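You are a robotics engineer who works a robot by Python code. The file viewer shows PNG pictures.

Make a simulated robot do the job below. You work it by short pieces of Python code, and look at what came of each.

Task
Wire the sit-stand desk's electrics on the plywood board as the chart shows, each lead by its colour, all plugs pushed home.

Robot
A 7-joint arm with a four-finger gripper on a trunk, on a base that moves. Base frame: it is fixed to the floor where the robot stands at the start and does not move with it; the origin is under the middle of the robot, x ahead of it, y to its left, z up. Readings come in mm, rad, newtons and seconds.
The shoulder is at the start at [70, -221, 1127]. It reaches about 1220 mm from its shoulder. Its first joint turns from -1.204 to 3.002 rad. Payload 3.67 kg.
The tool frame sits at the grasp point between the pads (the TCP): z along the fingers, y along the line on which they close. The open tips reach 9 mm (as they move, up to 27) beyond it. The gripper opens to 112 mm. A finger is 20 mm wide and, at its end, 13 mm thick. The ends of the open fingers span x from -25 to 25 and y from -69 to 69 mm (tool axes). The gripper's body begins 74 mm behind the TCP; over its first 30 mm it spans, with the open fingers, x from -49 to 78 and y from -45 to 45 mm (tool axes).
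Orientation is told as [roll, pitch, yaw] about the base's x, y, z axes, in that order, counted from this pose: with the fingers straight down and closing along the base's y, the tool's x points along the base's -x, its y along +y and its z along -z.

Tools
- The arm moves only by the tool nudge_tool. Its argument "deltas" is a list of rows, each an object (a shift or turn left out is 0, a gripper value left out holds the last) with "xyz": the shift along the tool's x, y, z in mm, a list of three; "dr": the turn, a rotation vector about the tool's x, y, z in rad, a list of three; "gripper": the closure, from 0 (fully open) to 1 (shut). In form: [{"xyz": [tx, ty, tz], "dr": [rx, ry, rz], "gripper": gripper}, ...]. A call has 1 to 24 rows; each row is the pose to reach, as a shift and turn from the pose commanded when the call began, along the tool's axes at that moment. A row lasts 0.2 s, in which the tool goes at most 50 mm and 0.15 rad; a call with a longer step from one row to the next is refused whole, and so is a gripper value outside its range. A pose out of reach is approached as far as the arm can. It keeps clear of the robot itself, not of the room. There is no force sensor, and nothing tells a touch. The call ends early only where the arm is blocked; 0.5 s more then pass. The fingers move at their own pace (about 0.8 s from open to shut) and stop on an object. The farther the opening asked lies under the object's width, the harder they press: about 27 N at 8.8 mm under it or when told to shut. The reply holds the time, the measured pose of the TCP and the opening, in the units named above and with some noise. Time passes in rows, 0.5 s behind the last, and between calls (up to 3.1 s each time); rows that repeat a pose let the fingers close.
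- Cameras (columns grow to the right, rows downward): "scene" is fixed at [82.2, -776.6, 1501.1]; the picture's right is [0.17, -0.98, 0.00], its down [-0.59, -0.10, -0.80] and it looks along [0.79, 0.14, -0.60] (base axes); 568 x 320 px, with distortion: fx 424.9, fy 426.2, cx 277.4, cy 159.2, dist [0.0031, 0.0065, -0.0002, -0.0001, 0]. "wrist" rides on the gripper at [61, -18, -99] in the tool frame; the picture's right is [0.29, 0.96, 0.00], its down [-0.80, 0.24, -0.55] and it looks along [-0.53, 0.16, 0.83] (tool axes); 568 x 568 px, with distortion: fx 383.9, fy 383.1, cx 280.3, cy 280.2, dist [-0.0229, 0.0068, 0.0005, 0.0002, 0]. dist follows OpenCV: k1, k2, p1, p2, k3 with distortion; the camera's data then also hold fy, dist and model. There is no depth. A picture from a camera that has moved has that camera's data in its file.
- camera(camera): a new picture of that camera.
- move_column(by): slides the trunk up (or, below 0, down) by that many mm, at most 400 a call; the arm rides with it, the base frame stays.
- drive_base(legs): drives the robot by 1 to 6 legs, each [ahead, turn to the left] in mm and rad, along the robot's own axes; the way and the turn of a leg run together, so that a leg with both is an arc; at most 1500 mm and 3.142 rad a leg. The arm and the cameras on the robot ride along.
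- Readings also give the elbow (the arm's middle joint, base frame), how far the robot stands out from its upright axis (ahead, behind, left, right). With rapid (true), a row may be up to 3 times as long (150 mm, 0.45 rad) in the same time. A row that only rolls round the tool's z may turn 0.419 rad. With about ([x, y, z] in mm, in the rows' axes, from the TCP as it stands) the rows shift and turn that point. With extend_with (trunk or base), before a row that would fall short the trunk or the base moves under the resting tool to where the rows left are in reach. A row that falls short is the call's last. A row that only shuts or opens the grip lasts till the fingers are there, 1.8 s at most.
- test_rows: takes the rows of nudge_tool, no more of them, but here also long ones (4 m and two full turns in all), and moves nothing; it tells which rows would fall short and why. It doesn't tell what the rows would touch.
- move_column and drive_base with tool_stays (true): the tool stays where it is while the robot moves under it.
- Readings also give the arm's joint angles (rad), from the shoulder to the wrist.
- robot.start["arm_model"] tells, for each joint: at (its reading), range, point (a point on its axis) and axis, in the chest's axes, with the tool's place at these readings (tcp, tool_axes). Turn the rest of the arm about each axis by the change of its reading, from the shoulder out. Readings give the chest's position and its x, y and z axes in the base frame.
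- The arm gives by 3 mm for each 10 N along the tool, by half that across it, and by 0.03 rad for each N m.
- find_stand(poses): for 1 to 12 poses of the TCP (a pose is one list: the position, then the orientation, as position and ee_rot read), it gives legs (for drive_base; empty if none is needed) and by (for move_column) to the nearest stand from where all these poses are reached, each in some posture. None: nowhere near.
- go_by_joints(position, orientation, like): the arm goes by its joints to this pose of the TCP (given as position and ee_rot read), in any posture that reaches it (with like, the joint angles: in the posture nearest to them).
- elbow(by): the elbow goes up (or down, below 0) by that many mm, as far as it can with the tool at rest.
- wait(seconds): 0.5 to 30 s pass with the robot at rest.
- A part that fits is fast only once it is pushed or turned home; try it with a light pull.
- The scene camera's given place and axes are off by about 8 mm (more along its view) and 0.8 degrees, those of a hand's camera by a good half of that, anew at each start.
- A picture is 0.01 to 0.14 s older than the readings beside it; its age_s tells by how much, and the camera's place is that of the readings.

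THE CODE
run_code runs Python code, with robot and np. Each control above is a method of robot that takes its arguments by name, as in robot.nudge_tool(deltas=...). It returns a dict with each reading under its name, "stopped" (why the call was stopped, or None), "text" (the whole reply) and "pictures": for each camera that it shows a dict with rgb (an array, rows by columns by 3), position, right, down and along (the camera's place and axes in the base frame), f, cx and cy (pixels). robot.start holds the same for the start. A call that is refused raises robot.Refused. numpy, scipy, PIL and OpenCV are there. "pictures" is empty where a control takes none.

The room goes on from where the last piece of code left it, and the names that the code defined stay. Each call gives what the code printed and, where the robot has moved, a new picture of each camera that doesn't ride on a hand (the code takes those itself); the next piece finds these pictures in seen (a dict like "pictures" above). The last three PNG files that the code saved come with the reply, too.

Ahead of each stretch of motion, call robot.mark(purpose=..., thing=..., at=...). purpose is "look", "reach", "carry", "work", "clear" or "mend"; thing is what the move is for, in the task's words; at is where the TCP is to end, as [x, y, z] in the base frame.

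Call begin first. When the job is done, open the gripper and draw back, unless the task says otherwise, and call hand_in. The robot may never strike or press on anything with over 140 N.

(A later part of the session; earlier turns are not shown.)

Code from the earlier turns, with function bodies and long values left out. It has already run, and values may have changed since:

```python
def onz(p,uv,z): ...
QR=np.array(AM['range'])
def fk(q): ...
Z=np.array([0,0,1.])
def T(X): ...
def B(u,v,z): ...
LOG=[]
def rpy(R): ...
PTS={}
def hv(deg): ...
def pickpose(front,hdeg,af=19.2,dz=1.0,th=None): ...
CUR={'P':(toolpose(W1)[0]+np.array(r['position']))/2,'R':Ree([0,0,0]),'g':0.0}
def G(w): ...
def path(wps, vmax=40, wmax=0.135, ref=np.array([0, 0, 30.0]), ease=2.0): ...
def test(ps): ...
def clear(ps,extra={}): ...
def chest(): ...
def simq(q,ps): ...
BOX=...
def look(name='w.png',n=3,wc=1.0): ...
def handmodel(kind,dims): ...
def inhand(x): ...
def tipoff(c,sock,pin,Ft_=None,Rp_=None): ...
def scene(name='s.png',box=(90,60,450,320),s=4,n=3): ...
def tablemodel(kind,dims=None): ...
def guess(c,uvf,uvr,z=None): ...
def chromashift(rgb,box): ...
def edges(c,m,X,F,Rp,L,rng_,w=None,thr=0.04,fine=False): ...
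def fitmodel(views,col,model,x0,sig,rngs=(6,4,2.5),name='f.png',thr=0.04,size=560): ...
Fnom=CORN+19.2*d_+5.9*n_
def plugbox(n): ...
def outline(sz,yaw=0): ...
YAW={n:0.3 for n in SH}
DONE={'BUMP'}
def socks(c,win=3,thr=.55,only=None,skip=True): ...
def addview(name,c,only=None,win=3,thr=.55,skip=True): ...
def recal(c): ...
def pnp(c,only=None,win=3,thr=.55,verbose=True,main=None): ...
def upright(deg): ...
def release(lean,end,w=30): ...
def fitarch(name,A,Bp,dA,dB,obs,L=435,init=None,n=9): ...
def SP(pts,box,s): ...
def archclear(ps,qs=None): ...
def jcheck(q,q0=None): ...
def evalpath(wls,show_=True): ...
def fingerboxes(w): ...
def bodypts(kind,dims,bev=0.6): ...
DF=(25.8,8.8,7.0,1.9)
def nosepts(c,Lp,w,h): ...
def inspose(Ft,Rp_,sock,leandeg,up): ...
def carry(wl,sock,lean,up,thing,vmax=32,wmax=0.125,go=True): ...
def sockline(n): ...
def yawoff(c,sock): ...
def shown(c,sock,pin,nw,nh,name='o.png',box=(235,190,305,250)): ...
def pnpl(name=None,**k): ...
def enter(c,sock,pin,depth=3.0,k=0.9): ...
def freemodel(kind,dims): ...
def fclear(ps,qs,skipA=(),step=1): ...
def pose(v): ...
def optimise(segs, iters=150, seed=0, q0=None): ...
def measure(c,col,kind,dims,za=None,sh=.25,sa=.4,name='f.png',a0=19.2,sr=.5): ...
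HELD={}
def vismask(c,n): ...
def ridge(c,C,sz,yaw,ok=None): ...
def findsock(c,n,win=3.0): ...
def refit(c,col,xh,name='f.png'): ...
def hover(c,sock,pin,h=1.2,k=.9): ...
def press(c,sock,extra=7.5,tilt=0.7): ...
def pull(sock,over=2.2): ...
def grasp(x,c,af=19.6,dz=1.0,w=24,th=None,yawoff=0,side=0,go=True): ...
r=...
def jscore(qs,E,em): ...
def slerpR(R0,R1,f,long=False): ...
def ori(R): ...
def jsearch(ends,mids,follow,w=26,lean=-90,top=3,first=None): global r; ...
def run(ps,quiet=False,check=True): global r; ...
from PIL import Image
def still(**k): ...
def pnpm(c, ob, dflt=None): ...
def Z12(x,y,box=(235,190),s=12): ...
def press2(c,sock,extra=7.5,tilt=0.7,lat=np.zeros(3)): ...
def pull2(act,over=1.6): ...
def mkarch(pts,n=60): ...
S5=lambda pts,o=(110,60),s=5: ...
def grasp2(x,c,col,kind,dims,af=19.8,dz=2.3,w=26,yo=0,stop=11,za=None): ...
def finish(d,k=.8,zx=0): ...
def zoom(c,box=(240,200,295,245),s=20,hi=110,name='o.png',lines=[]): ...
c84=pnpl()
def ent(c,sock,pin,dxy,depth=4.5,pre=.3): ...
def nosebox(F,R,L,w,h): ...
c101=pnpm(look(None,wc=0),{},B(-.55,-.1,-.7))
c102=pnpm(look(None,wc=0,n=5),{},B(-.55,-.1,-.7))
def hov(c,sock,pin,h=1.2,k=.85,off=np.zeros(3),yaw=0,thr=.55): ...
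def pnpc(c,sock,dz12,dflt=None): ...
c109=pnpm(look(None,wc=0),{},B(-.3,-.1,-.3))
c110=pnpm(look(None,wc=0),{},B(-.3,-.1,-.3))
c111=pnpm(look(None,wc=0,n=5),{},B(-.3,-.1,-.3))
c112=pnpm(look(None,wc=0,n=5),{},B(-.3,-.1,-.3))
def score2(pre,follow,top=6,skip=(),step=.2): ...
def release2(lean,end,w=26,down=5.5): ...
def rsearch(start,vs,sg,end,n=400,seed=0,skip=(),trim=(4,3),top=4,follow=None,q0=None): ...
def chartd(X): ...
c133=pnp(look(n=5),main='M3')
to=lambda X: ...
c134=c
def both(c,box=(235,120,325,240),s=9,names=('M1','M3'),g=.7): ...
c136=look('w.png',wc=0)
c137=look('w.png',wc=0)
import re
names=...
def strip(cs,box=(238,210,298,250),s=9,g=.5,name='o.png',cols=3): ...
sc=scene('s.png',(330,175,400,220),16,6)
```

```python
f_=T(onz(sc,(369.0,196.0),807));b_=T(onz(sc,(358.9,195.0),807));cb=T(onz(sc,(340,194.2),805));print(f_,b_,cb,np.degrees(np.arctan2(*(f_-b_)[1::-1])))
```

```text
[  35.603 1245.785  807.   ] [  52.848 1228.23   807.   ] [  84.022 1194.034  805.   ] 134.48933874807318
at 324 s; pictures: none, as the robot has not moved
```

```python
DONE.add('M3');plugbox('M3')
xb=[35.6,1245.8,807,134.]
pre=pickpose(B(xb[0],xb[1],0),xb[3],af=19.9,dz=55)
gr=pickpose(B(xb[0],xb[1],0),xb[3],af=19.9,dz=2.3)
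print(T(pre[0]),T(gr[0]));clear([(gr[0],gr[1],G(26))])
sv=dict(CUR)
P0,R0=CUR['P'].copy()-4.5*Z,CUR['R'].copy()
CUR['P']=P0+2*Z;CUR['g']=G(26)
st=[(P0+32*Z+18*hv(0),R0)]
vs=[[365,1055,957,22,7,15],[200,1195,992,112,46,39],[40,1210,931,122,56,-12]]
import time;t0=time.time()
o=rsearch(st,vs,[[20,20,15,12,8,8],[30,25,20,15,10,10],[15,15,12,8,6,8]],[pre],n=300,skip=('black','yellow'),follow=[[gr]])
CUR.update(sv);print(time.time()-t0)
```

```text
[  60.71  1219.798  888.015] [  60.71  1219.798  835.315]
rows 1 clear {'table': (2.3, 0)}
0.38 [[364.0, 1055.0, 963.0, 20.0, 6.0, 12.0], [224.0, 1187.0, 1002.0, 111.0, 48.0, 39.0], [41.0, 1211.0, 926.0, 122.0, 55.0, -9.0]] [0.31, 0.05, 0.15, -209.0, 389.0, 1393.0, 29, 77, 23] [1.86 0.79 0.11 1.47 0.92 1.23 2.69] [0.28, 1.21, 0.07, 68.0, 83.0, 1348.0]
0.38 [[367.0, 1055.0, 963.0, 20.0, 6.0, 12.0], [224.0, 1192.0, 992.0, 111.0, 48.0, 39.0], [41.0, 1211.0, 923.0, 122.0, 55.0, -9.0]] [0.32, 0.05, 0.15, -208.0, 389.0, 1392.0, 29, 78, 21] [1.85 0.8  0.12 1.47 0.91 1.24 2.68] [0.29, 1.21, 0.07, 64.0, 79.0, 1347.0]
0.37 [[367.0, 1055.0, 957.0, 23.0, 6.0, 12.0], [233.0, 1192.0, 992.0, 112.0, 47.0, 38.0], [48.0, 1211.0, 929.0, 122.0, 57.0, -9.0]] [0.31, 0.05, 0.13, -180.0, 389.0, 1396.0, 29, 70, 24] [1.86 0.78 0.09 1.47 0.93 1.22 2.7 ] [0.27, 1.19, 0.07, 75.0, 89.0, 1350.0]
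0.37 [[364.0, 1055.0, 957.0, 23.0, 9.0, 11.0], [233.0, 1193.0, 992.0, 112.0, 48.0, 38.0], [48.0, 1211.0, 929.0, 122.0, 57.0, -9.0]] [0.31, 0.05, 0.13, -182.0, 389.0, 1394.0, 29, 67, 24] [1.86 0.79 0.1  1.47 0.92 1.23 2.69] [0.28, 1.2, 0.07, 70.0, 84.0, 1348.0]
45.61333727836609
at 324 s; pictures: none, as the robot has not moved
```

```python
v=[[378,1062,965,20,6,12],[228,1188,1000,111,48,39],[43,1211,927,122,56,-9]]
ps=release2(0,[pose(a) for a in v]+[pre],w=26,down=4.5)
qs,E,em=simq(np.array(r['joint angles']),ps);print(jscore(qs,E,em),qs[-1].round(2));clear(ps[4:]);archclear(ps[4:],qs[4:])
HELD.clear()
robot.mark(purpose='clear',thing='blue plug in M3',at=ps[4][0].round().tolist())
run(ps[:5])
robot.mark(purpose='reach',thing='blue lead, free plug',at=gr[0].round().tolist())
run(ps[5:]+[ps[-1]])
still();c138=look()
```

```text
(np.float64(0.9212601396067879), (np.float64(0.32), np.float64(0.02), np.float64(0.14), np.float64(-209.0), np.float64(389.0), np.float64(1393.0))) [1.85 0.8  0.11 1.47 0.91 1.24 2.68]
rows 28 clear {'pM3': (31.1, 0)}
arches {'yellow': (-17, 0, 'fingers'), 'purple': (32, 26, 'wrist'), 'pink': (23, 25, 'wrist'), 'orange': (40, 27, 'wrist'), 'white': (33, 26, 'wrist'), 'green': (14, 24, 'wrist'), 'black': (4, 2, 'fingers')}
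t 326.6 n 5 uvz [400.6 978.3 938.1] err [-1.7  2.1  1.2] [-2. -1.  9.] w 26.0 q [ 2.1   0.12 -0.17  1.61 -0.18 -0.69  2.37] elb [ 343.  752. 1556.] 
t 330.6 n 14 uvz [ 244.9 1159.5 1036.2] err [3.6 2.9 2.4] [ 2. -2.  6.] w 26.0 q [ 2.56  1.08 -0.1   1.84  0.15  0.34  2.46] elb [-142.  821. 1506.] 
t 334.6 n 14 uvz [  60.3 1221.7  890.7] err [-0.4  1.9  2.7] [-3. -2.  7.] w 26.0 q [1.86 0.78 0.09 1.47 0.92 1.23 2.69] elb [  67.  896. 1396.] 
still 0 6.2
at 335 s; pictures: scene, w.png
```

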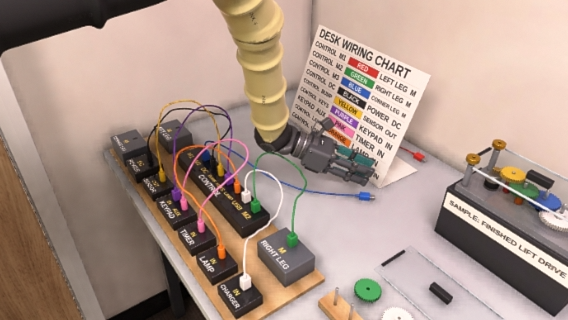

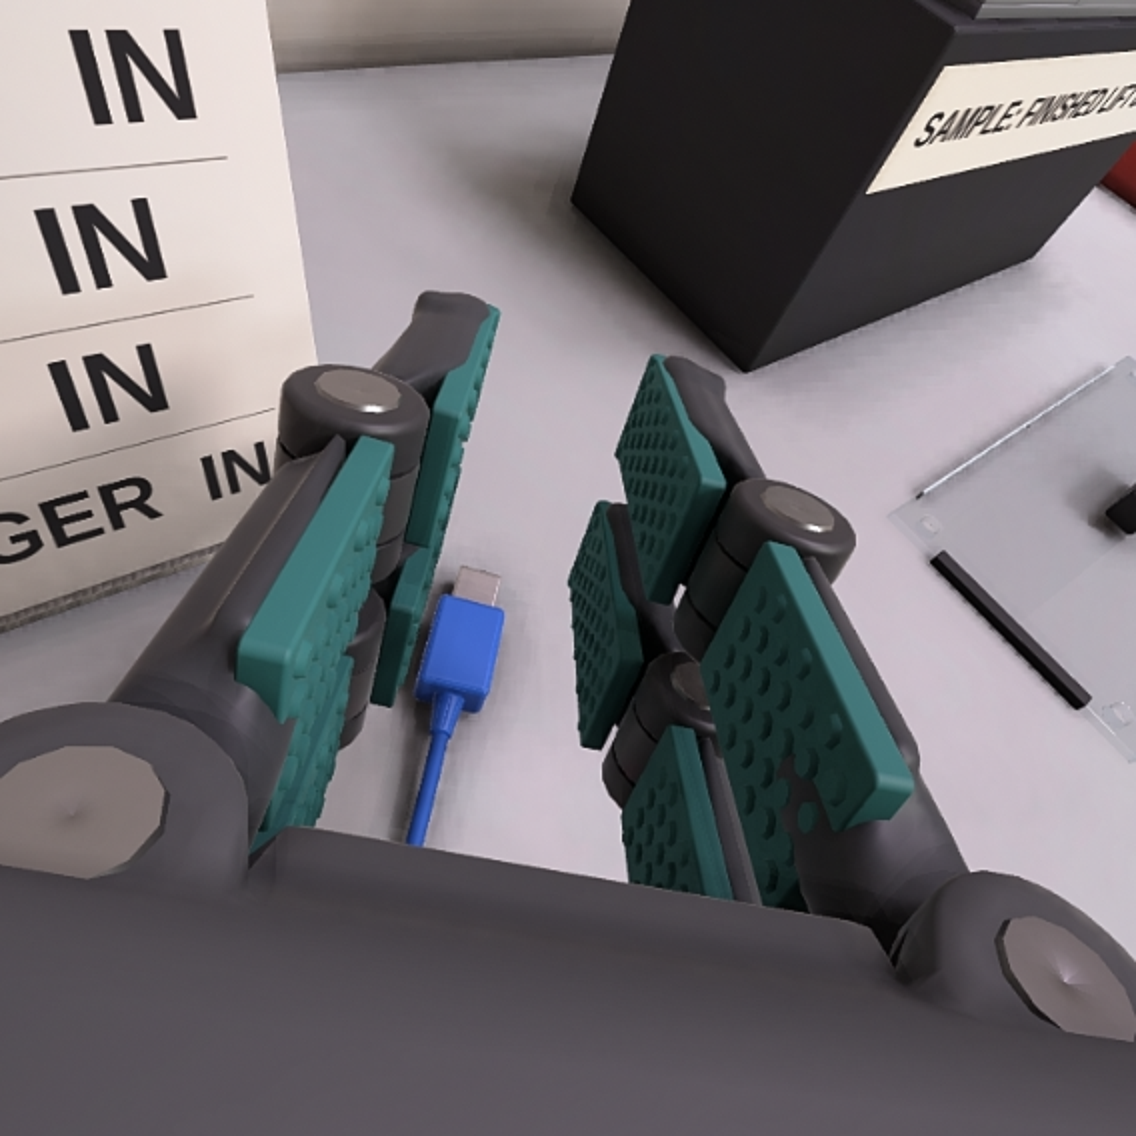

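```python
g_=guess(c138,(472,610),(450,695));print(g_)
xb=fitmodel([(c138,None)],'blue',tablemodel('f',DF),[g_[0],g_[1],807,g_[3]],[6,6,.05,8],rngs=(7,4,2.5))
sc=scene('s.png',(100,60,400,260),5,4)
```

```text
[np.float64(37.20993359996138), np.float64(1247.5160051615937), 806.5, np.float64(136.7201337088855)]
fit [  38.21 1247.2   807.    136.31] n [100] med px 0.22
at 335 s; pictures: f.png, s.png
```

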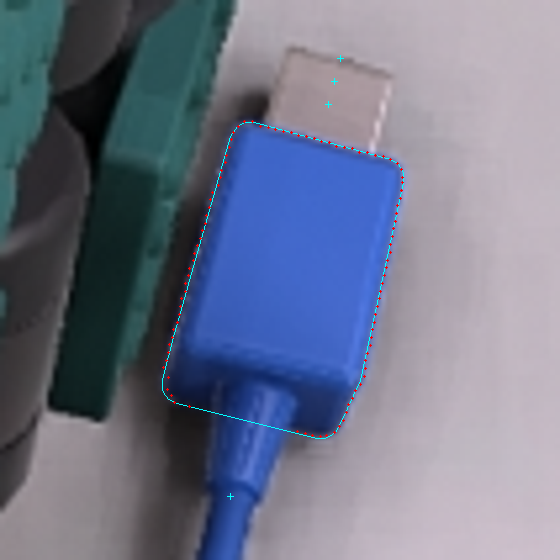

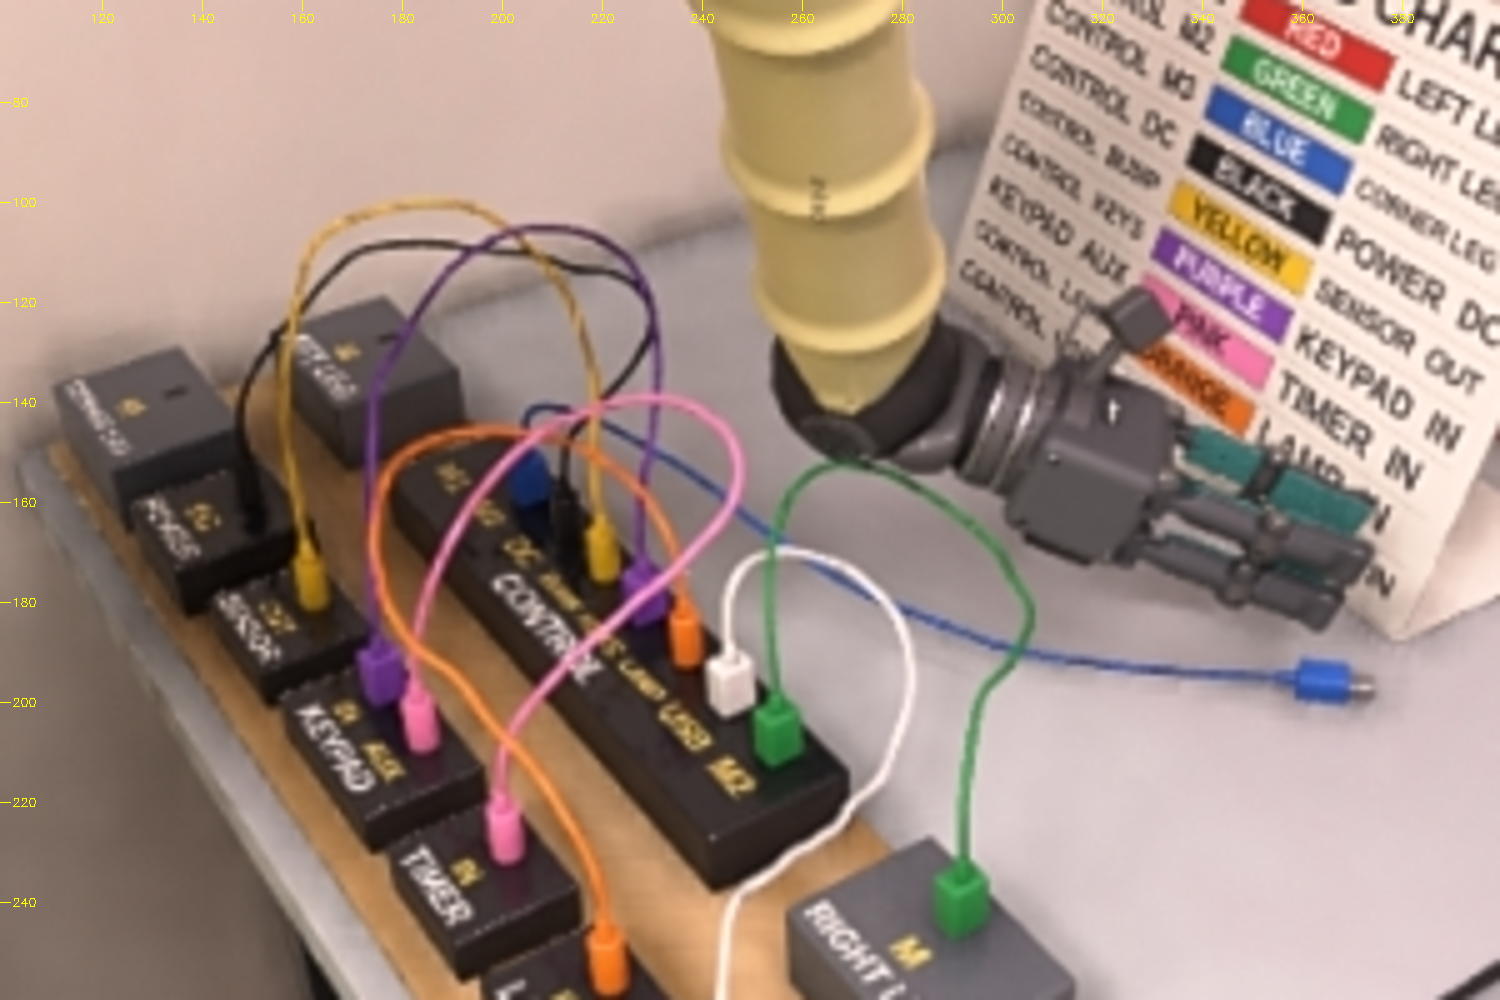

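```python
c139,xb2,d=grasp2(xb,c138,'blue','f',DF,af=20.0)
print(xb2,T(d))
assert np.linalg.norm(d[:2])<3.5 and abs(xb2[3]-xb[3])<1.5
finish(d,k=.7,zx=-.5)
still();c140=look()
HELD.update(kind='f',dims=DF,nose=(11,5.9,3.9))
xh=measure(c140,'blue','f',DF)
```

```text
rows 5 clear {'table': (13.3, 4)}
t 336.0 n 5 uvz [  65.7 1223.3  848.8] err [1.2 1.9 2.5] [-2. -2.  9.] w 26.0 q [1.74 0.76 0.15 1.38 0.97 1.22 2.7 ] elb [  88.  899. 1360.] 
still 0 3.1
fit [  37.74 1247.06  806.99  136.06] n [118] med px 0.14
left to go [ -1.92  -0.72 -12.61]
[  37.738 1247.063  806.99   136.056] [ -1.923  -0.717 -12.605]
t 337.3 n 4 uvz [  64.4 1222.3  836.5] err [1.3 1.4 2.3] [-0. -2.  2.] w 18.0 q [1.72 0.75 0.16 1.36 0.98 1.22 2.7 ] elb [  96.  898. 1347.] 
still 3 3.8
prior h,a 4.26 20.85
fit [19.79  4.07 -0.83 20.76 -0.5  -0.25] n [77] med px 0.18
at 337 s; pictures: scene, w.png, f.png
```

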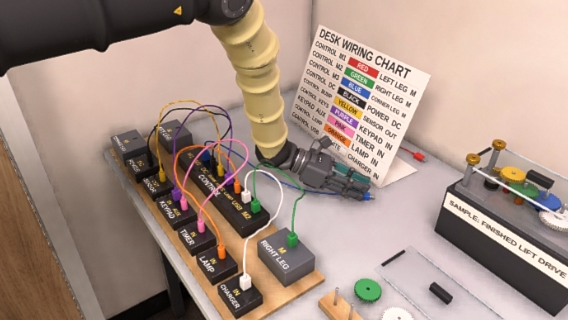

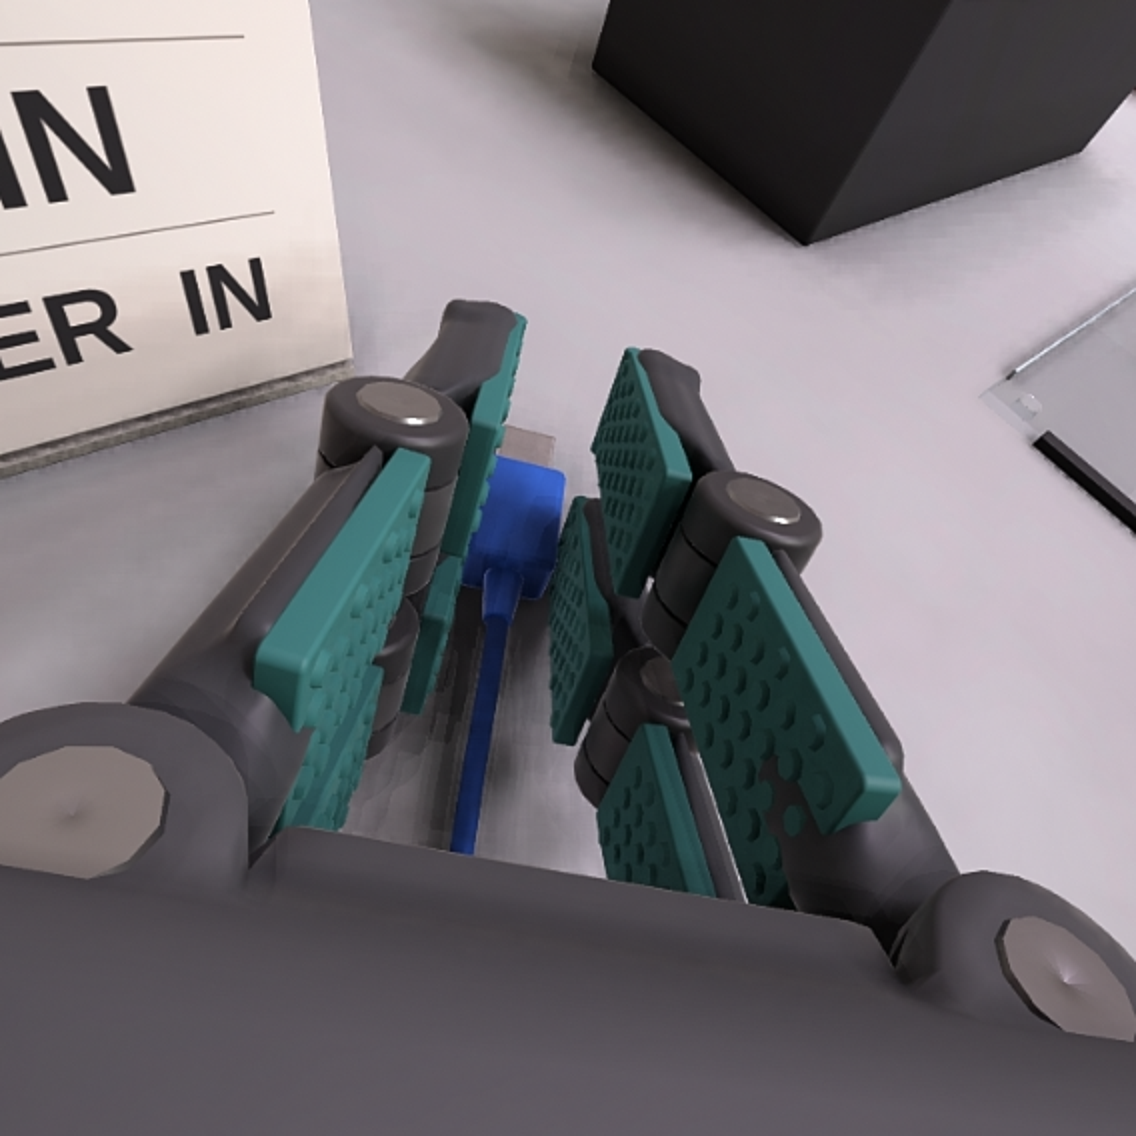

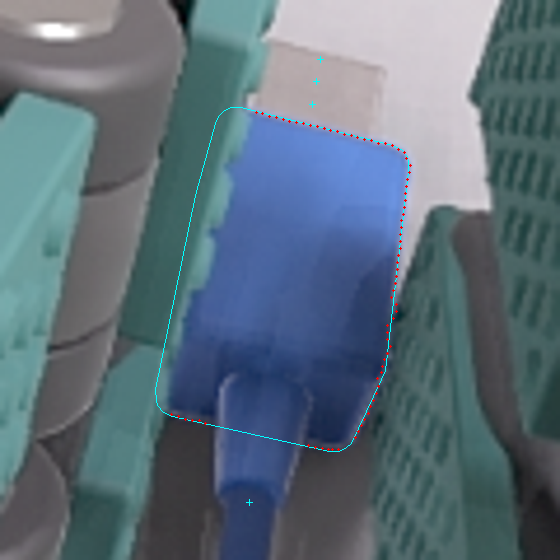

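```python
Ft,Rp=inhand(xh)
def desc(P,R):
    F=T(P+R@Fnom);x=T(R[:,0]);z=T(R[:,2]);h=np.degrees(np.arctan2(*(x*np.cos(0)+z*0)[1::-1]));y=T(R[:,1])
    hd=np.degrees(np.arctan2(y[1],y[0]))+90;return F.round(),round((hd+180)%360-180),round(np.degrees(np.arccos(-z[2]))),T(z).round(2)
for L in LOG[-34:]:
    print(L[3]['time_s'],*desc(L[0],L[1]),round(L[2],2),np.round(L[3]['joint angles'],2),L[3]['stopped'] or '')
print({k:T(v).round(1) for k,v in PTS.items()});print(YAW);print(BOX)
```

```text
258.0 [-20. 964. 859.] 0 21 [ 0.25  0.26 -0.93] 1.0 [ 1.88  0.45 -0.94  1.86 -1.62  1.12  0.16] 
262.5 [  73. 1181.  989.] 71 22 [ 0.27 -0.25 -0.93] 0.79 [ 2.54  0.73 -0.46  1.73 -1.   -0.24  0.51] 
267.1 [ 372. 1229.  862.] -179 69 [ 0.67  0.65 -0.36] 0.79 [ 1.48  1.04  0.82  0.98  0.56 -0.9   0.96] 
268.6 [ 372. 1229.  819.] -180 69 [ 0.67  0.65 -0.36] 0.8 [ 1.36  0.98  0.85  0.87  0.62 -0.96  0.92] 
270.0 [ 371. 1229.  806.] -180 69 [ 0.67  0.65 -0.36] 1.0 [ 1.32  0.96  0.86  0.82  0.64 -0.99  0.92] 
275.2 [319. 969. 862.] 180 21 [-0.25 -0.26 -0.93] 1.0 [ 2.02  0.01 -0.31  1.67 -0.05 -0.58  2.22] 
276.2 [317. 966. 858.] 180 21 [-0.25 -0.26 -0.93] 1.0 [ 2.02  0.01 -0.31  1.68 -0.05 -0.56  2.22] 
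277.4 [318. 967. 851.] 180 21 [-0.25 -0.26 -0.93] 1.0 [ 2.01  0.   -0.31  1.67 -0.05 -0.56  2.22] 
278.2 [319. 967. 839.] 180 20 [-0.23 -0.24 -0.94] 1.0 [ 2.    0.01 -0.31  1.66 -0.04 -0.56  2.22] 
278.9 [319. 967. 836.] 180 19 [-0.23 -0.24 -0.94] 1.0 [ 2.    0.01 -0.31  1.67 -0.04 -0.55  2.22] 
279.6 [318. 967. 848.] 180 21 [-0.25 -0.26 -0.93] 1.0 [ 2.    0.01 -0.31  1.67 -0.04 -0.56  2.22] 
284.1 [ 266. 1170.  985.] -114 40 [ 0.64 -0.03 -0.77] 0.8 [ 2.5   0.9  -0.17  1.76  0.45  0.06  2.22] 
288.4 [ -27. 1201.  862.] -34 69 [-0.19 -0.91 -0.36] 0.8 [1.87 0.86 0.12 1.49 1.04 1.34 2.7 ] 
289.8 [ -24. 1202.  819.] -37 69 [-0.14 -0.92 -0.36] 0.8 [1.78 0.84 0.14 1.46 0.99 1.29 2.74] 
291.4 [ -25. 1201.  806.] -37 69 [-0.14 -0.92 -0.36] 1.0 [1.75 0.84 0.15 1.44 0.99 1.28 2.75] 
296.7 [ 408. 1138. 1014.] -151 3 [-0.04 -0.04 -1.  ] 1.0 [ 1.98  0.81  0.74  1.27  1.99  1.23 -0.01] 
301.7 [445. 848. 862.] 65 21 [ 0.34 -0.11 -0.93] 1.0 [ 1.94  0.8   0.58  2.14  0.91  0.9  -1.19] 
303.4 [445. 847. 850.] 65 21 [ 0.34 -0.11 -0.93] 1.0 [ 1.92  0.8   0.58  2.13  0.89  0.9  -1.18] 
304.5 [445. 847. 837.] 65 20 [ 0.32 -0.1  -0.94] 1.0 [ 1.91  0.79  0.58  2.12  0.89  0.89 -1.18] 
305.3 [445. 847. 847.] 65 21 [ 0.34 -0.11 -0.93] 1.0 [ 1.92  0.79  0.58  2.12  0.91  0.89 -1.19] 
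308.0 [467. 832. 981.] 113 17 [ 0.2   0.21 -0.96] 0.77 [ 2.07  1.    0.76  2.1   1.55  0.83 -0.95] 
313.2 [ 490. 1261.  863.] 180 69 [ 0.66  0.66 -0.36] 0.77 [ 1.32  0.81  1.02  0.64  0.45 -0.96  1.13] 
314.6 [ 490. 1261.  819.] 180 69 [ 0.66  0.66 -0.36] 0.77 [ 1.22  0.73  1.03  0.48  0.49 -1.04  1.12] 
315.9 [ 489. 1261.  807.] 180 69 [ 0.66  0.66 -0.36] 1.0 [ 1.2   0.71  1.04  0.43  0.5  -1.06  1.12] 
320.5 [361. 969. 866.] 180 21 [-0.26 -0.25 -0.93] 1.0 [ 2.03  0.05 -0.21  1.61 -0.21 -0.66  2.37] 
321.2 [361. 967. 860.] 180 21 [-0.26 -0.25 -0.93] 1.0 [ 2.02  0.05 -0.21  1.61 -0.21 -0.66  2.38] 
322.4 [360. 967. 854.] 180 21 [-0.26 -0.25 -0.93] 1.0 [ 2.02  0.05 -0.21  1.6  -0.22 -0.65  2.39] 
323.8 [360. 967. 838.] 180 20 [-0.25 -0.24 -0.94] 1.0 [ 2.    0.05 -0.21  1.59 -0.22 -0.65  2.39] 
324.4 [360. 967. 850.] 180 21 [-0.26 -0.25 -0.93] 1.0 [ 2.01  0.05 -0.21  1.6  -0.21 -0.64  2.39] 
326.6 [379. 973. 899.] -176 16 [-0.22 -0.15 -0.96] 0.77 [ 2.1   0.12 -0.17  1.61 -0.18 -0.69  2.37] 
330.6 [ 261. 1175.  998.] -109 51 [ 0.77 -0.13 -0.63] 0.77 [ 2.56  1.08 -0.1   1.84  0.15  0.34  2.46] 
334.6 [  36. 1245.  861.] -46 69 [ 0.01 -0.93 -0.36] 0.77 [1.86 0.78 0.09 1.47 0.92 1.23 2.69] 
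336.0 [  39. 1246.  819.] -44 69 [-0.03 -0.93 -0.36] 0.77 [1.74 0.76 0.15 1.38 0.97 1.22 2.7 ] 
337.3 [  37. 1245.  807.] -44 69 [-0.03 -0.93 -0.36] 1.0 [1.72 0.75 0.16 1.36 0.98 1.22 2.7 ] 
{'AUX': array([229.2, 844.9, 837.7]), 'BUMP': array([278.9, 968.4, 847.5]), 'CHARGER': array([-35.9, 844.3, 837.8]), 'CLAMP': array([199. , 968.2, 847.5]), 'DC': array([318.9, 968.6, 847.5]), 'KEYS': array([239. , 968.3, 847.4]), 'KIN': array([269.2, 845. , 837.8]), 'LAMP': array([ 54.6, 844.8, 837.7]), 'LLEG': array([533.3, 968.9, 857. ]), 'M1': array([398.8, 968.7, 847.5]), 'M2': array([118.9, 967.9, 847.5]), 'M3': array([359.1, 968.5, 847.5]), 'POWER': array([444.2, 848.6, 846.1]), 'RLEG': array([-16. , 967.9, 857. ]), 'SENSOR': array([354.2, 845.3, 837.7]), 'TIMER': array([144.2, 844.6, 837.8]), 'USB': array([158.9, 968.1, 847.5]), 'bL': array([ 476.9, 1262.7,  806.7]), 'gL': array([ 411.2, 1147.5,  809.9]), 'kL': array([ 358.7, 1229.5,  805.4]), 'oL': array([ 523.2, 1127.9,  803.5]), 'oR': array([  34.6, 1122.7,  807.3]), 'piL': array([ 434.1, 1209.5,  807.8]), 'puL': array([ 426.3, 1099.5,  806.4]), 'wL': array([ 578.2, 1171.3,  806.7]), 'yL': array([ 570.1, 1034.4,  808.2]), 'yR': array([  87.9, 1044.2,  807.1]), 'CORNER': array([549. , 848.6, 857. ])}
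{'M1': 0.3, 'M2': 0.3, 'M3': 0.3, 'LLEG': 0.3, 'RLEG': 0.3, 'CORNER': 0.3, 'USB': 0.3, 'CHARGER': 0.3, 'KEYS': 0.3, 'KIN': 0.3, 'BUMP': 0.3, 'SENSOR': 0.3, 'AUX': 0.3, 'TIMER': 0.3, 'DC': 0.3, 'POWER': 0.3, 'CLAMP': 0.3, 'LAMP': 0.3}
{'table': (-900, 630, 765, 1525, 800.0), 'board': (-92, 612, 782, 1000, 812), 'ctl': (92, 425, 914, 988, 847.1), 'lleg': (482, 582, 914, 988, 857), 'rleg': (-66, 33, 910, 988, 857), 'corner': (498, 600, 795, 870, 857), 'front': (-72, 390, 800, 862, 837.1), 'power': (400, 480, 795, 868, 848.4), 'wallL': (626, 900, -500, 2000, 3000), 'wallB': (-900, 900, 1518, 2000, 3000), 'sample': (-500, -125, 1280, 1440, 1010), 'pBUMP': (np.float64(271.93567295993506), np.float64(285.93567295993506), np.float64(959.4952853870993), np.float64(977.4952853870993), np.float64(887.794717120407)), 'pSENSOR': (np.float64(347.29452722791694), np.float64(361.29452722791694), np.float64(836.4320362660751), np.float64(854.4320362660751), np.float64(877.6237471797856)), 'pKEYS': (np.float64(232.10137836612077), np.float64(246.10137836612077), np.float64(959.2613862662569), np.float64(977.2613862662569), np.float64(887.389939267349)), 'pKIN': (np.float64(262.23051090122027), np.float64(276.23051090122027), np.float64(835.9650810121705), np.float64(853.9650810121705), np.float64(877.733036887105)), 'pTIMER': (np.float64(137.2493756641765), np.float64(151.2493756641765), np.float64(835.6407906592761), np.float64(853.6407906592761), np.float64(877.8206176154673)), 'pAUX': (np.float64(222.1538546686988), np.float64(236.1538546686988), np.float64(835.9158760330924), np.float64(853.9158760330924), np.float64(877.7353175081537)), 'pCLAMP': (np.float64(191.98456420461724), np.float64(205.98456420461724), np.float64(959.2136813718035), np.float64(977.2136813718035), np.float64(887.453931522726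)), 'pLAMP': (np.float64(47.57128472136428), np.float64(61.57128472136428), np.float64(835.7956319840634), np.float64(853.7956319840634), np.float64(877.702220716872)), 'pUSB': (np.float64(151.89365614310577), np.float64(165.89365614310577), np.float64(959.0898597493851), np.float64(977.0898597493851), np.float64(887.4713841402261)), 'pCHARGER': (np.float64(-42.902538022493985), np.float64(-28.902538022493985), np.float64(835.2510381875129), np.float64(853.2510381875129), np.float64(877.821852377597)), 'pegs': (-600, -148, 840, 1110, 885), 'pM2': (np.float64(111.90663780819415), np.float64(125.90663780819415), np.float64(958.9334148748193), np.float64(976.9334148748193), np.float64(887.518355802979)), 'pRLEG': (np.float64(-23.022671321931497), np.float64(-9.022671321931497), np.float64(958.8874912886369), np.float64(976.8874912886369), np.float64(897.0166418939676)), 'pDC': (np.float64(311.86837765511797), np.float64(325.86837765511797), np.float64(959.5916792094134), np.float64(977.5916792094134), np.float64(887.4936812428678)), 'pPOWER': (np.float64(437.2389253287919), np.float64(451.2389253287919), np.float64(839.571539190465), np.float64(857.571539190465), np.float64(886.0634831704504)), 'pM3': (np.float64(352.0629901571759), np.float64(366.0629901571759), np.float64(959.5283465928143), np.float64(977.5283465928143), np.float64(887.4983499884926))}
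at 337 s; pictures: none, as the robot has not moved
```

```python
end=inspose(Ft,Rp,PTS['CORNER'],180.3,17.5);endu=inspose(Ft,Rp,PTS['CORNER'],180.3,45);home=inspose(Ft,Rp,PTS['CORNER'],180.3,-8)
clear([(home[0],home[1],1.0)]);clear([(end[0],end[1],1.0)]);archclear([(home[0]+8*Z,home[1],1.0)])
st=[(CUR['P']+30*Z+8*hv(-44),CUR['R'])]
vs=[[100,1205,933,138,32,1],[290,1181,993,70,-2,-4],[470,1084,1025,-8,-2,0],[525,950,1020,-85,-8,-4],[548,868,975,-150,-15,0]]
sg=[[15,12,12,10,8,5],[20,15,15,12,8,6],[15,20,15,15,8,6],[12,20,15,15,8,6],[6,10,12,12,6,5]]
t0=time.time();o=rsearch(st,vs,sg,[endu,end],n=250,skip=('black',),trim=(4,5),follow=[[home]]);print(time.time()-t0)
```

```text
rows 1 clear {'board': (39.0, 0), 'corner': (-6.0, 0), 'power': (25.6, 0), 'pPOWER': (39.8, 0)}
rows 1 clear {'corner': (19.5, 0), 'power': (38.5, 0)}
arches {'yellow': (-2, 0, 'camera'), 'black': (22, 0, 'body')}
-0.34 [[100.0, 1205.0, 933.0, 138.0, 37.0, 1.0], [290.0, 1176.0, 993.0, 70.0, -0.0, -4.0], [477.0, 1086.0, 1020.0, -8.0, -5.0, 0.0], [527.0, 950.0, 1017.0, -85.0, -8.0, -4.0], [548.0, 868.0, 970.0, -150.0, -15.0, 0.0]] [0.17, 0.61, 0.18, -73.0, 112.0, 1352.0, 50, 40, 54] [ 1.84  0.86  0.78  1.92  1.42  0.61 -2.83] [0.18, 0.58, 0.02, 56.0, 60.0, 1382.0]
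-0.34 [[100.0, 1199.0, 930.0, 138.0, 37.0, 3.0], [293.0, 1185.0, 993.0, 70.0, -0.0, -3.0], [476.0, 1086.0, 1020.0, -8.0, -5.0, 0.0], [527.0, 950.0, 1017.0, -81.0, -8.0, -4.0], [548.0, 868.0, 972.0, -150.0, -16.0, 0.0]] [0.17, 0.59, 0.19, -76.0, 113.0, 1352.0, 50, 38, 52] [ 1.85  0.85  0.76  1.92  1.42  0.59 -2.82] [0.19, 0.56, 0.02, 59.0, 63.0, 1386.0]
-0.35 [[100.0, 1203.0, 930.0, 138.0, 37.0, 1.0], [293.0, 1185.0, 993.0, 67.0, -0.0, -3.0], [467.0, 1091.0, 1016.0, -8.0, -6.0, 0.0], [527.0, 950.0, 1019.0, -84.0, -8.0, -4.0], [548.0, 868.0, 972.0, -150.0, -16.0, 0.0]] [0.17, 0.59, 0.18, -73.0, 113.0, 1352.0, 50, 40, 55] [ 1.85  0.85  0.76  1.92  1.42  0.59 -2.82] [0.19, 0.56, 0.02, 59.0, 64.0, 1386.0]
-0.35 [[102.0, 1205.0, 933.0, 132.0, 31.0, 1.0], [290.0, 1172.0, 994.0, 69.0, -2.0, -1.0], [470.0, 1084.0, 1031.0, -8.0, -2.0, -3.0], [526.0, 950.0, 1015.0, -85.0, -9.0, -3.0], [548.0, 869.0, 975.0, -148.0, -11.0, -1.0]] [0.17, 0.61, 0.18, -93.0, 88.0, 1352.0, 50, 43, 53] [ 1.83  0.86  0.78  1.92  1.42  0.61 -2.83] [0.18, 0.58, 0.02, 55.0, 60.0, 1381.0]
50.45295739173889
at 337 s; pictures: none, as the robot has not moved
```

```python
print(QR)
v=[[100,1203,931,138,36,1],[291,1180,993,70,-1,-4],[475,1086,1020,-8,-5,0],[527,950,1017,-84,-8,-4],[548,868,971,-150,-16,0]]
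w_=st+[pose(a) for a in v]+[endu,end]
evalpath([w_]);ps=path(w_,vmax=34,wmax=.128);print(len(ps))
qs,E,em=simq(np.array(r['joint angles']),ps)
c_,Rb=chest()
for i in range(0,len(ps),4):print(i,T(ps[i][0]).round(),qs[i].round(2),T(c_+Rb@fk(qs[i])[2][5]).round())
test(ps)
```

```text
[[-1.152  2.967]
 [-0.401  2.566]
 [-2.566  2.566]
 [ 0.035  2.513]
 [-2.862  2.862]
 [-2.007  2.007]
 [-3.002  3.002]]
rows 50 clear {'table': (10.9, 0), 'corner': (19.5, 49), 'power': (38.5, 49)}
arches {'yellow': (14, 49, 'camera'), 'purple': (24, 1, 'wrist'), 'pink': (13, 0, 'forearm'), 'orange': (44, 0, 'wrist'), 'white': (25, 0, 'forearm'), 'green': (11, 0, 'forearm'), 'black': (35, 49, 'fingers')}
margins [0.69 1.13 1.74 0.54 0.84 0.77 0.17] j6min 0.60 dq 0.18 err 0.000 elbow u -74.0 109.0 zmin 1353.0 end [ 1.84  0.85  0.77  1.92  1.42  0.6  -2.83]
53
0 [  64. 1219.  842.] [1.73 0.76 0.15 1.38 0.98 1.22 2.71] [ 214. 1077.  922.]
4 [  95. 1196.  948.] [2.13 0.93 0.14 1.58 1.16 1.1  2.39] [ 212. 1086. 1100.]
8 [ 148. 1189.  996.] [2.28 1.01 0.2  1.58 1.43 1.01 1.82] [ 215. 1109. 1191.]
12 [ 224. 1191. 1020.] [2.21 0.99 0.37 1.47 1.73 1.02 1.15] [ 256. 1144. 1234.]
16 [ 302. 1191. 1036.] [2.05 0.92 0.57 1.26 2.02 1.17 0.52] [ 318. 1189. 1257.]
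20 [ 387. 1163. 1050.] [2.   0.82 0.66 1.25 2.01 1.21 0.11] [ 404. 1162. 1270.]
24 [ 464. 1115. 1059.] [ 1.97  0.75  0.74  1.29  1.99  1.23 -0.27] [ 482. 1113. 1280.]
28 [ 500. 1064. 1061.] [ 1.98  0.73  0.78  1.4   1.92  1.22 -0.63] [ 517. 1055. 1282.]
32 [ 516. 1002. 1060.] [ 2.01  0.75  0.8   1.58  1.8   1.15 -0.93] [ 524.  978. 1281.]
36 [ 525.  943. 1058.] [ 2.03  0.77  0.82  1.75  1.69  1.09 -1.26] [ 517.  912. 1277.]
40 [ 528.  901. 1050.] [ 2.04  0.79  0.82  1.87  1.57  1.02 -1.62] [ 502.  864. 1267.]
44 [ 528.  867. 1026.] [ 2.01  0.81  0.81  1.95  1.47  0.92 -2.01] [ 484.  832. 1240.]
48 [524. 850. 984.] [ 1.96  0.85  0.79  1.98  1.42  0.76 -2.5 ] [ 457.  832. 1194.]
52 [520. 848. 911.] [ 1.84  0.85  0.77  1.92  1.42  0.6  -2.83] [ 442.  849. 1118.]
would fall short: row 15, 16, 17, 18, 19, 20, 21, 22 (row 15: joint 5, 7 at its end (1 is at the shoulder); short by 17.0 mm and 1.902 rad; another posture of the arm reaches the last pose; with extend_with the robot looks for a place from which the rows are in reach)
at 337 s; pictures: scene
```

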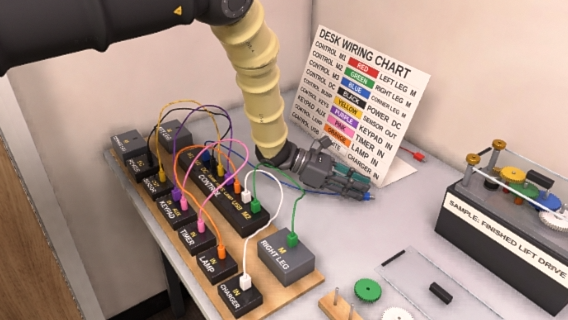

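```python
robot.mark(purpose='carry',thing='blue plug to CORNER LEG',at=end[0].round().tolist())
run(ps+[ps[-1]])
still();c141=pnp(look(),main='CORNER',thr=.4);X,ax=tipoff(c141,'CORNER',12);yawoff(c141,'CORNER')
xh2=fitmodel([(c141,c141['w'])],'blue',handmodel('f',DF),xh,[1,.3,.5,1,1,1],rngs=(4,2.5))
shown(c141,'CORNER',12,5.9,3.9,box=(235,165,305,245))
```

```text
t 341.3 n 18 uvz [ 323.7 1188.1 1042.6] err [1.5 1.1 3. ] [-3. -7.  9.] w 18.0 q [2.03 0.89 0.6  1.25 2.01 1.19 0.4 ] elb [  17.  882. 1453.] 
t 345.8 n 18 uvz [ 524.4  957.  1060.6] err [0.8 0.7 1.7] [ 1. -2.  4.] w 18.0 q [ 2.02  0.77  0.83  1.71  1.71  1.12 -1.18] elb [  84.  876. 1477.] 
t 349.7 n 18 uvz [519.7 849.2 912.8] err [-0.6  1.4  2.1] [ 2. -2.  3.] w 18.5 q [ 1.86  0.85  0.76  1.91  1.44  0.6  -2.84] elb [  56.  893. 1402.] 
still 3 4.5
pnp shift [-0.28 -0.53 -0.12] [ 0.1 -0.1  0.1] {'CORNER': [0.0, -0.0]}
tip [-0.34  0.2   6.79] axis [-0.003 -0.002 -1.   ]
yaw off -0.1
fit [20.11  3.71 -0.7  19.49  0.17  0.77] n [73] med px 0.24
at 350 s; pictures: scene, w.png, f.png, o.png
```

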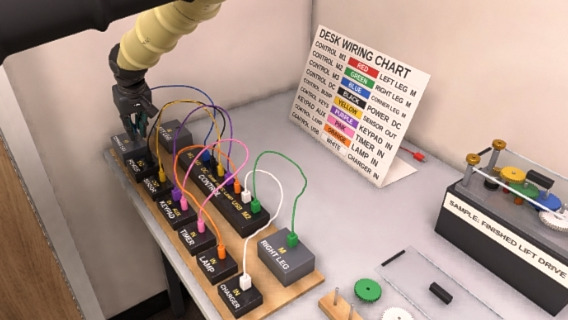

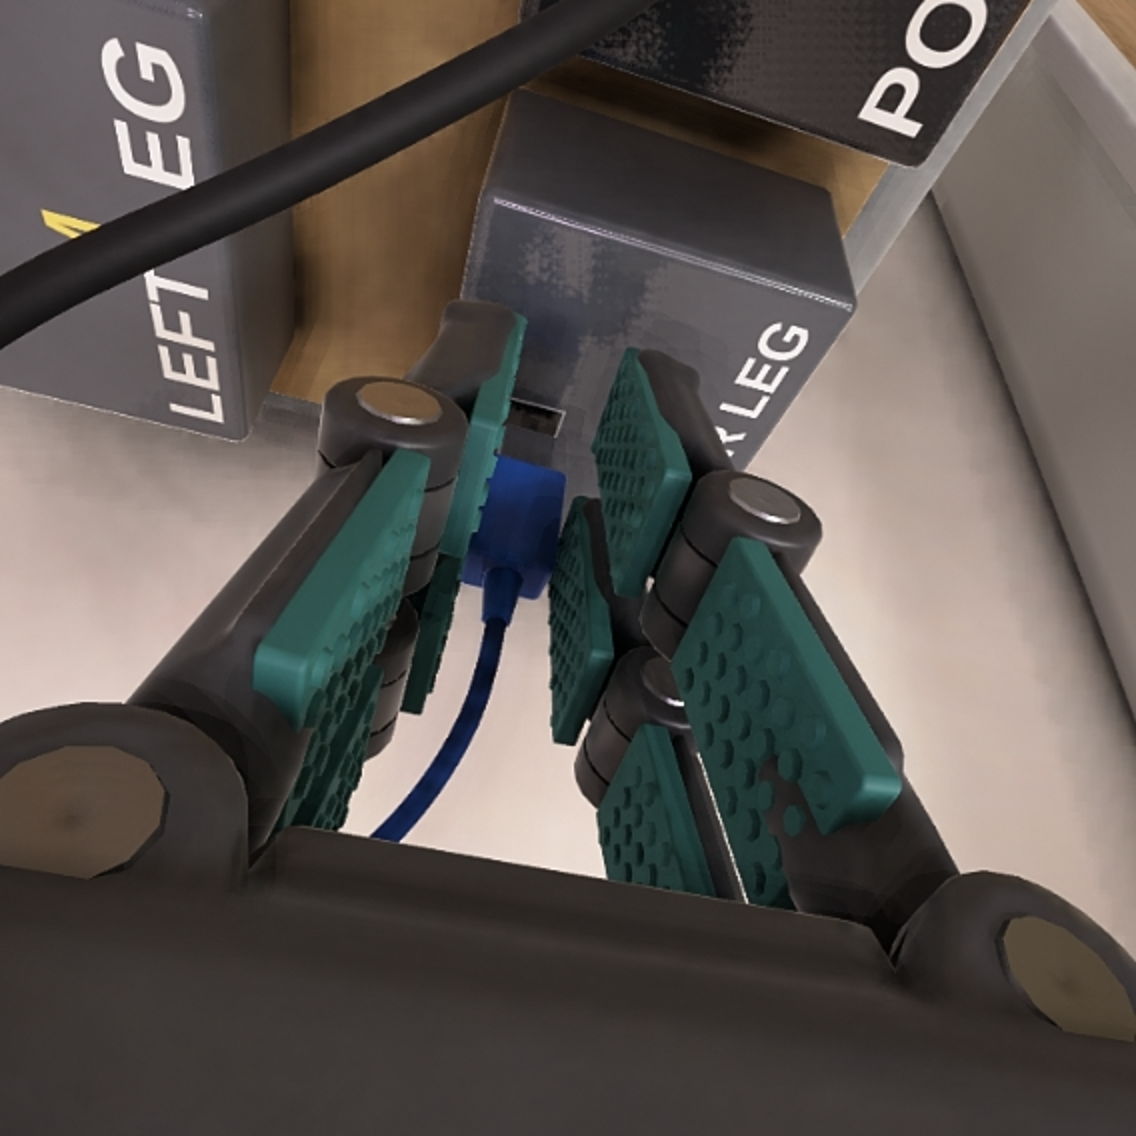

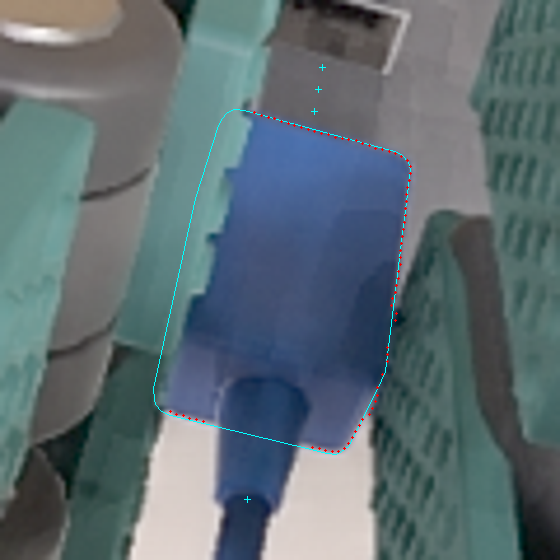

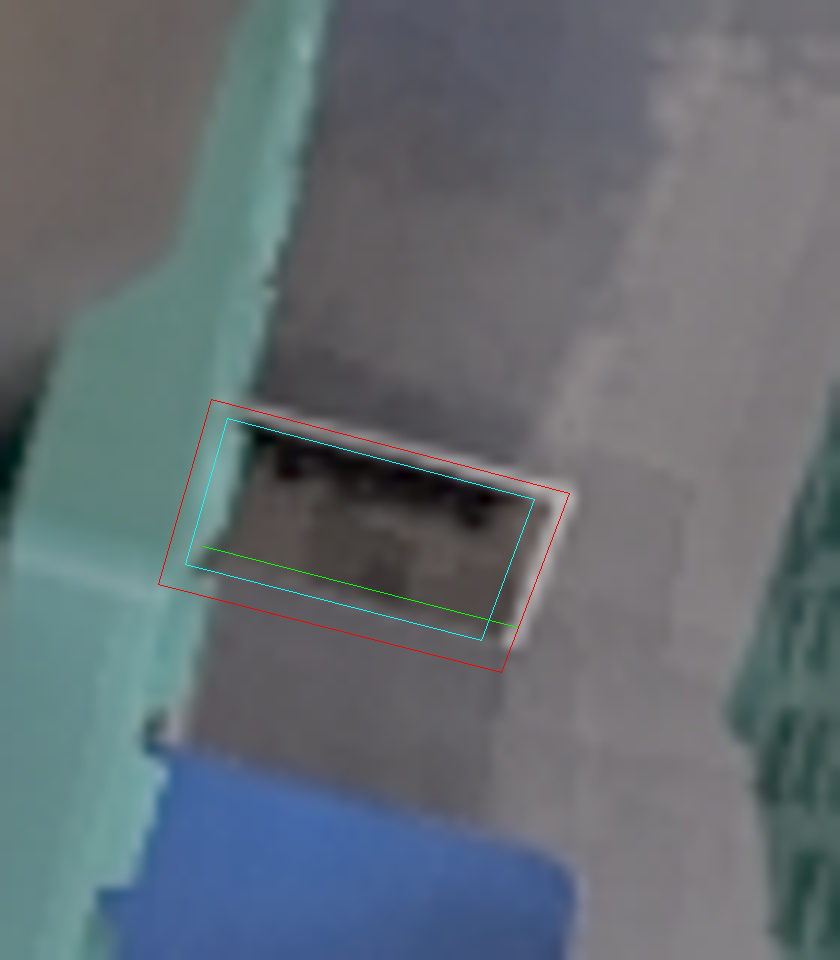

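```python
xh_old=xh.copy();Ft,Rp=inhand(xh2)
tipoff(c141,'CORNER',12);yawoff(c141,'CORNER')
shown(c141,'CORNER',12,5.9,3.9,box=(235,185,305,245))
strip([c140,c141,c134,c133],box=(225,200,300,325),s=6,g=.6,cols=4,name='s.png')
```

```text
tip [ 0.28 -0.08  6.47] axis [ 0.019 -0.013 -1.   ]
yaw off 0.93
at 350 s; pictures: o.png, s.png
```

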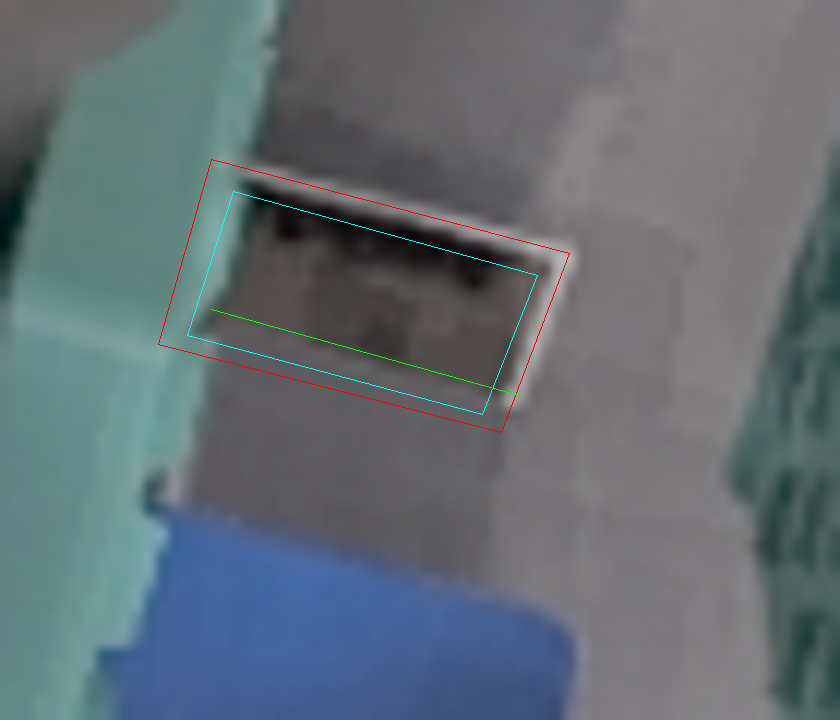

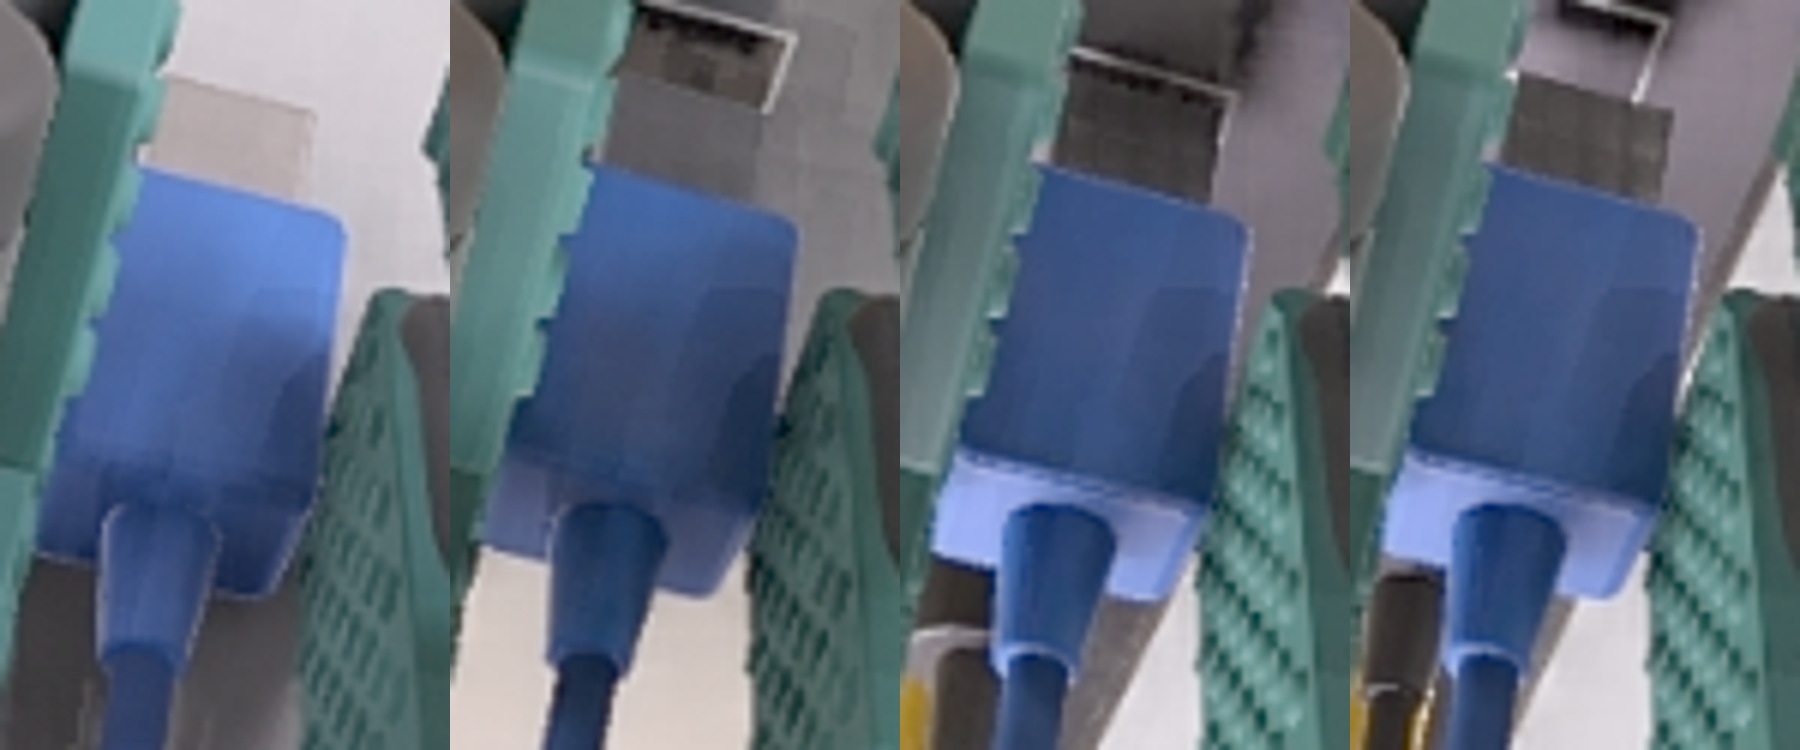

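```python
xh=xh_old*.35+xh2*.65;Ft,Rp=inhand(xh)
robot.mark(purpose='work',thing='blue plug into CORNER LEG',at=(CUR['P']-18*Z).round().tolist())
c142,X=hov(c141,'CORNER',12,h=1.5,k=.85,yaw=-.3,thr=.4);yawoff(c142,'CORNER')
shown(c142,'CORNER',12,5.9,3.9,box=(235,185,305,245))
```

```text
tip [0.07 0.02 6.58] axis [ 0.011 -0.009 -1.   ]
t 350.4 n 2 uvz [520.6 848.6 908.2] err [0.5 1.  2.6] [ 1. -4.  9.] w 18.5 q [ 1.85  0.85  0.75  1.91  1.44  0.59 -2.84] elb [  56.  894. 1400.] 
still 0 5.1
pnp shift [ 0.1  -0.2   0.11] [0.1 0.  0. ] {'CORNER': [0.0, 0.0]}
tip [ 0.69 -0.1   1.88] axis [ 0.01  -0.009 -1.   ]
yaw off 0.48
at 350 s; pictures: scene, o.png
```

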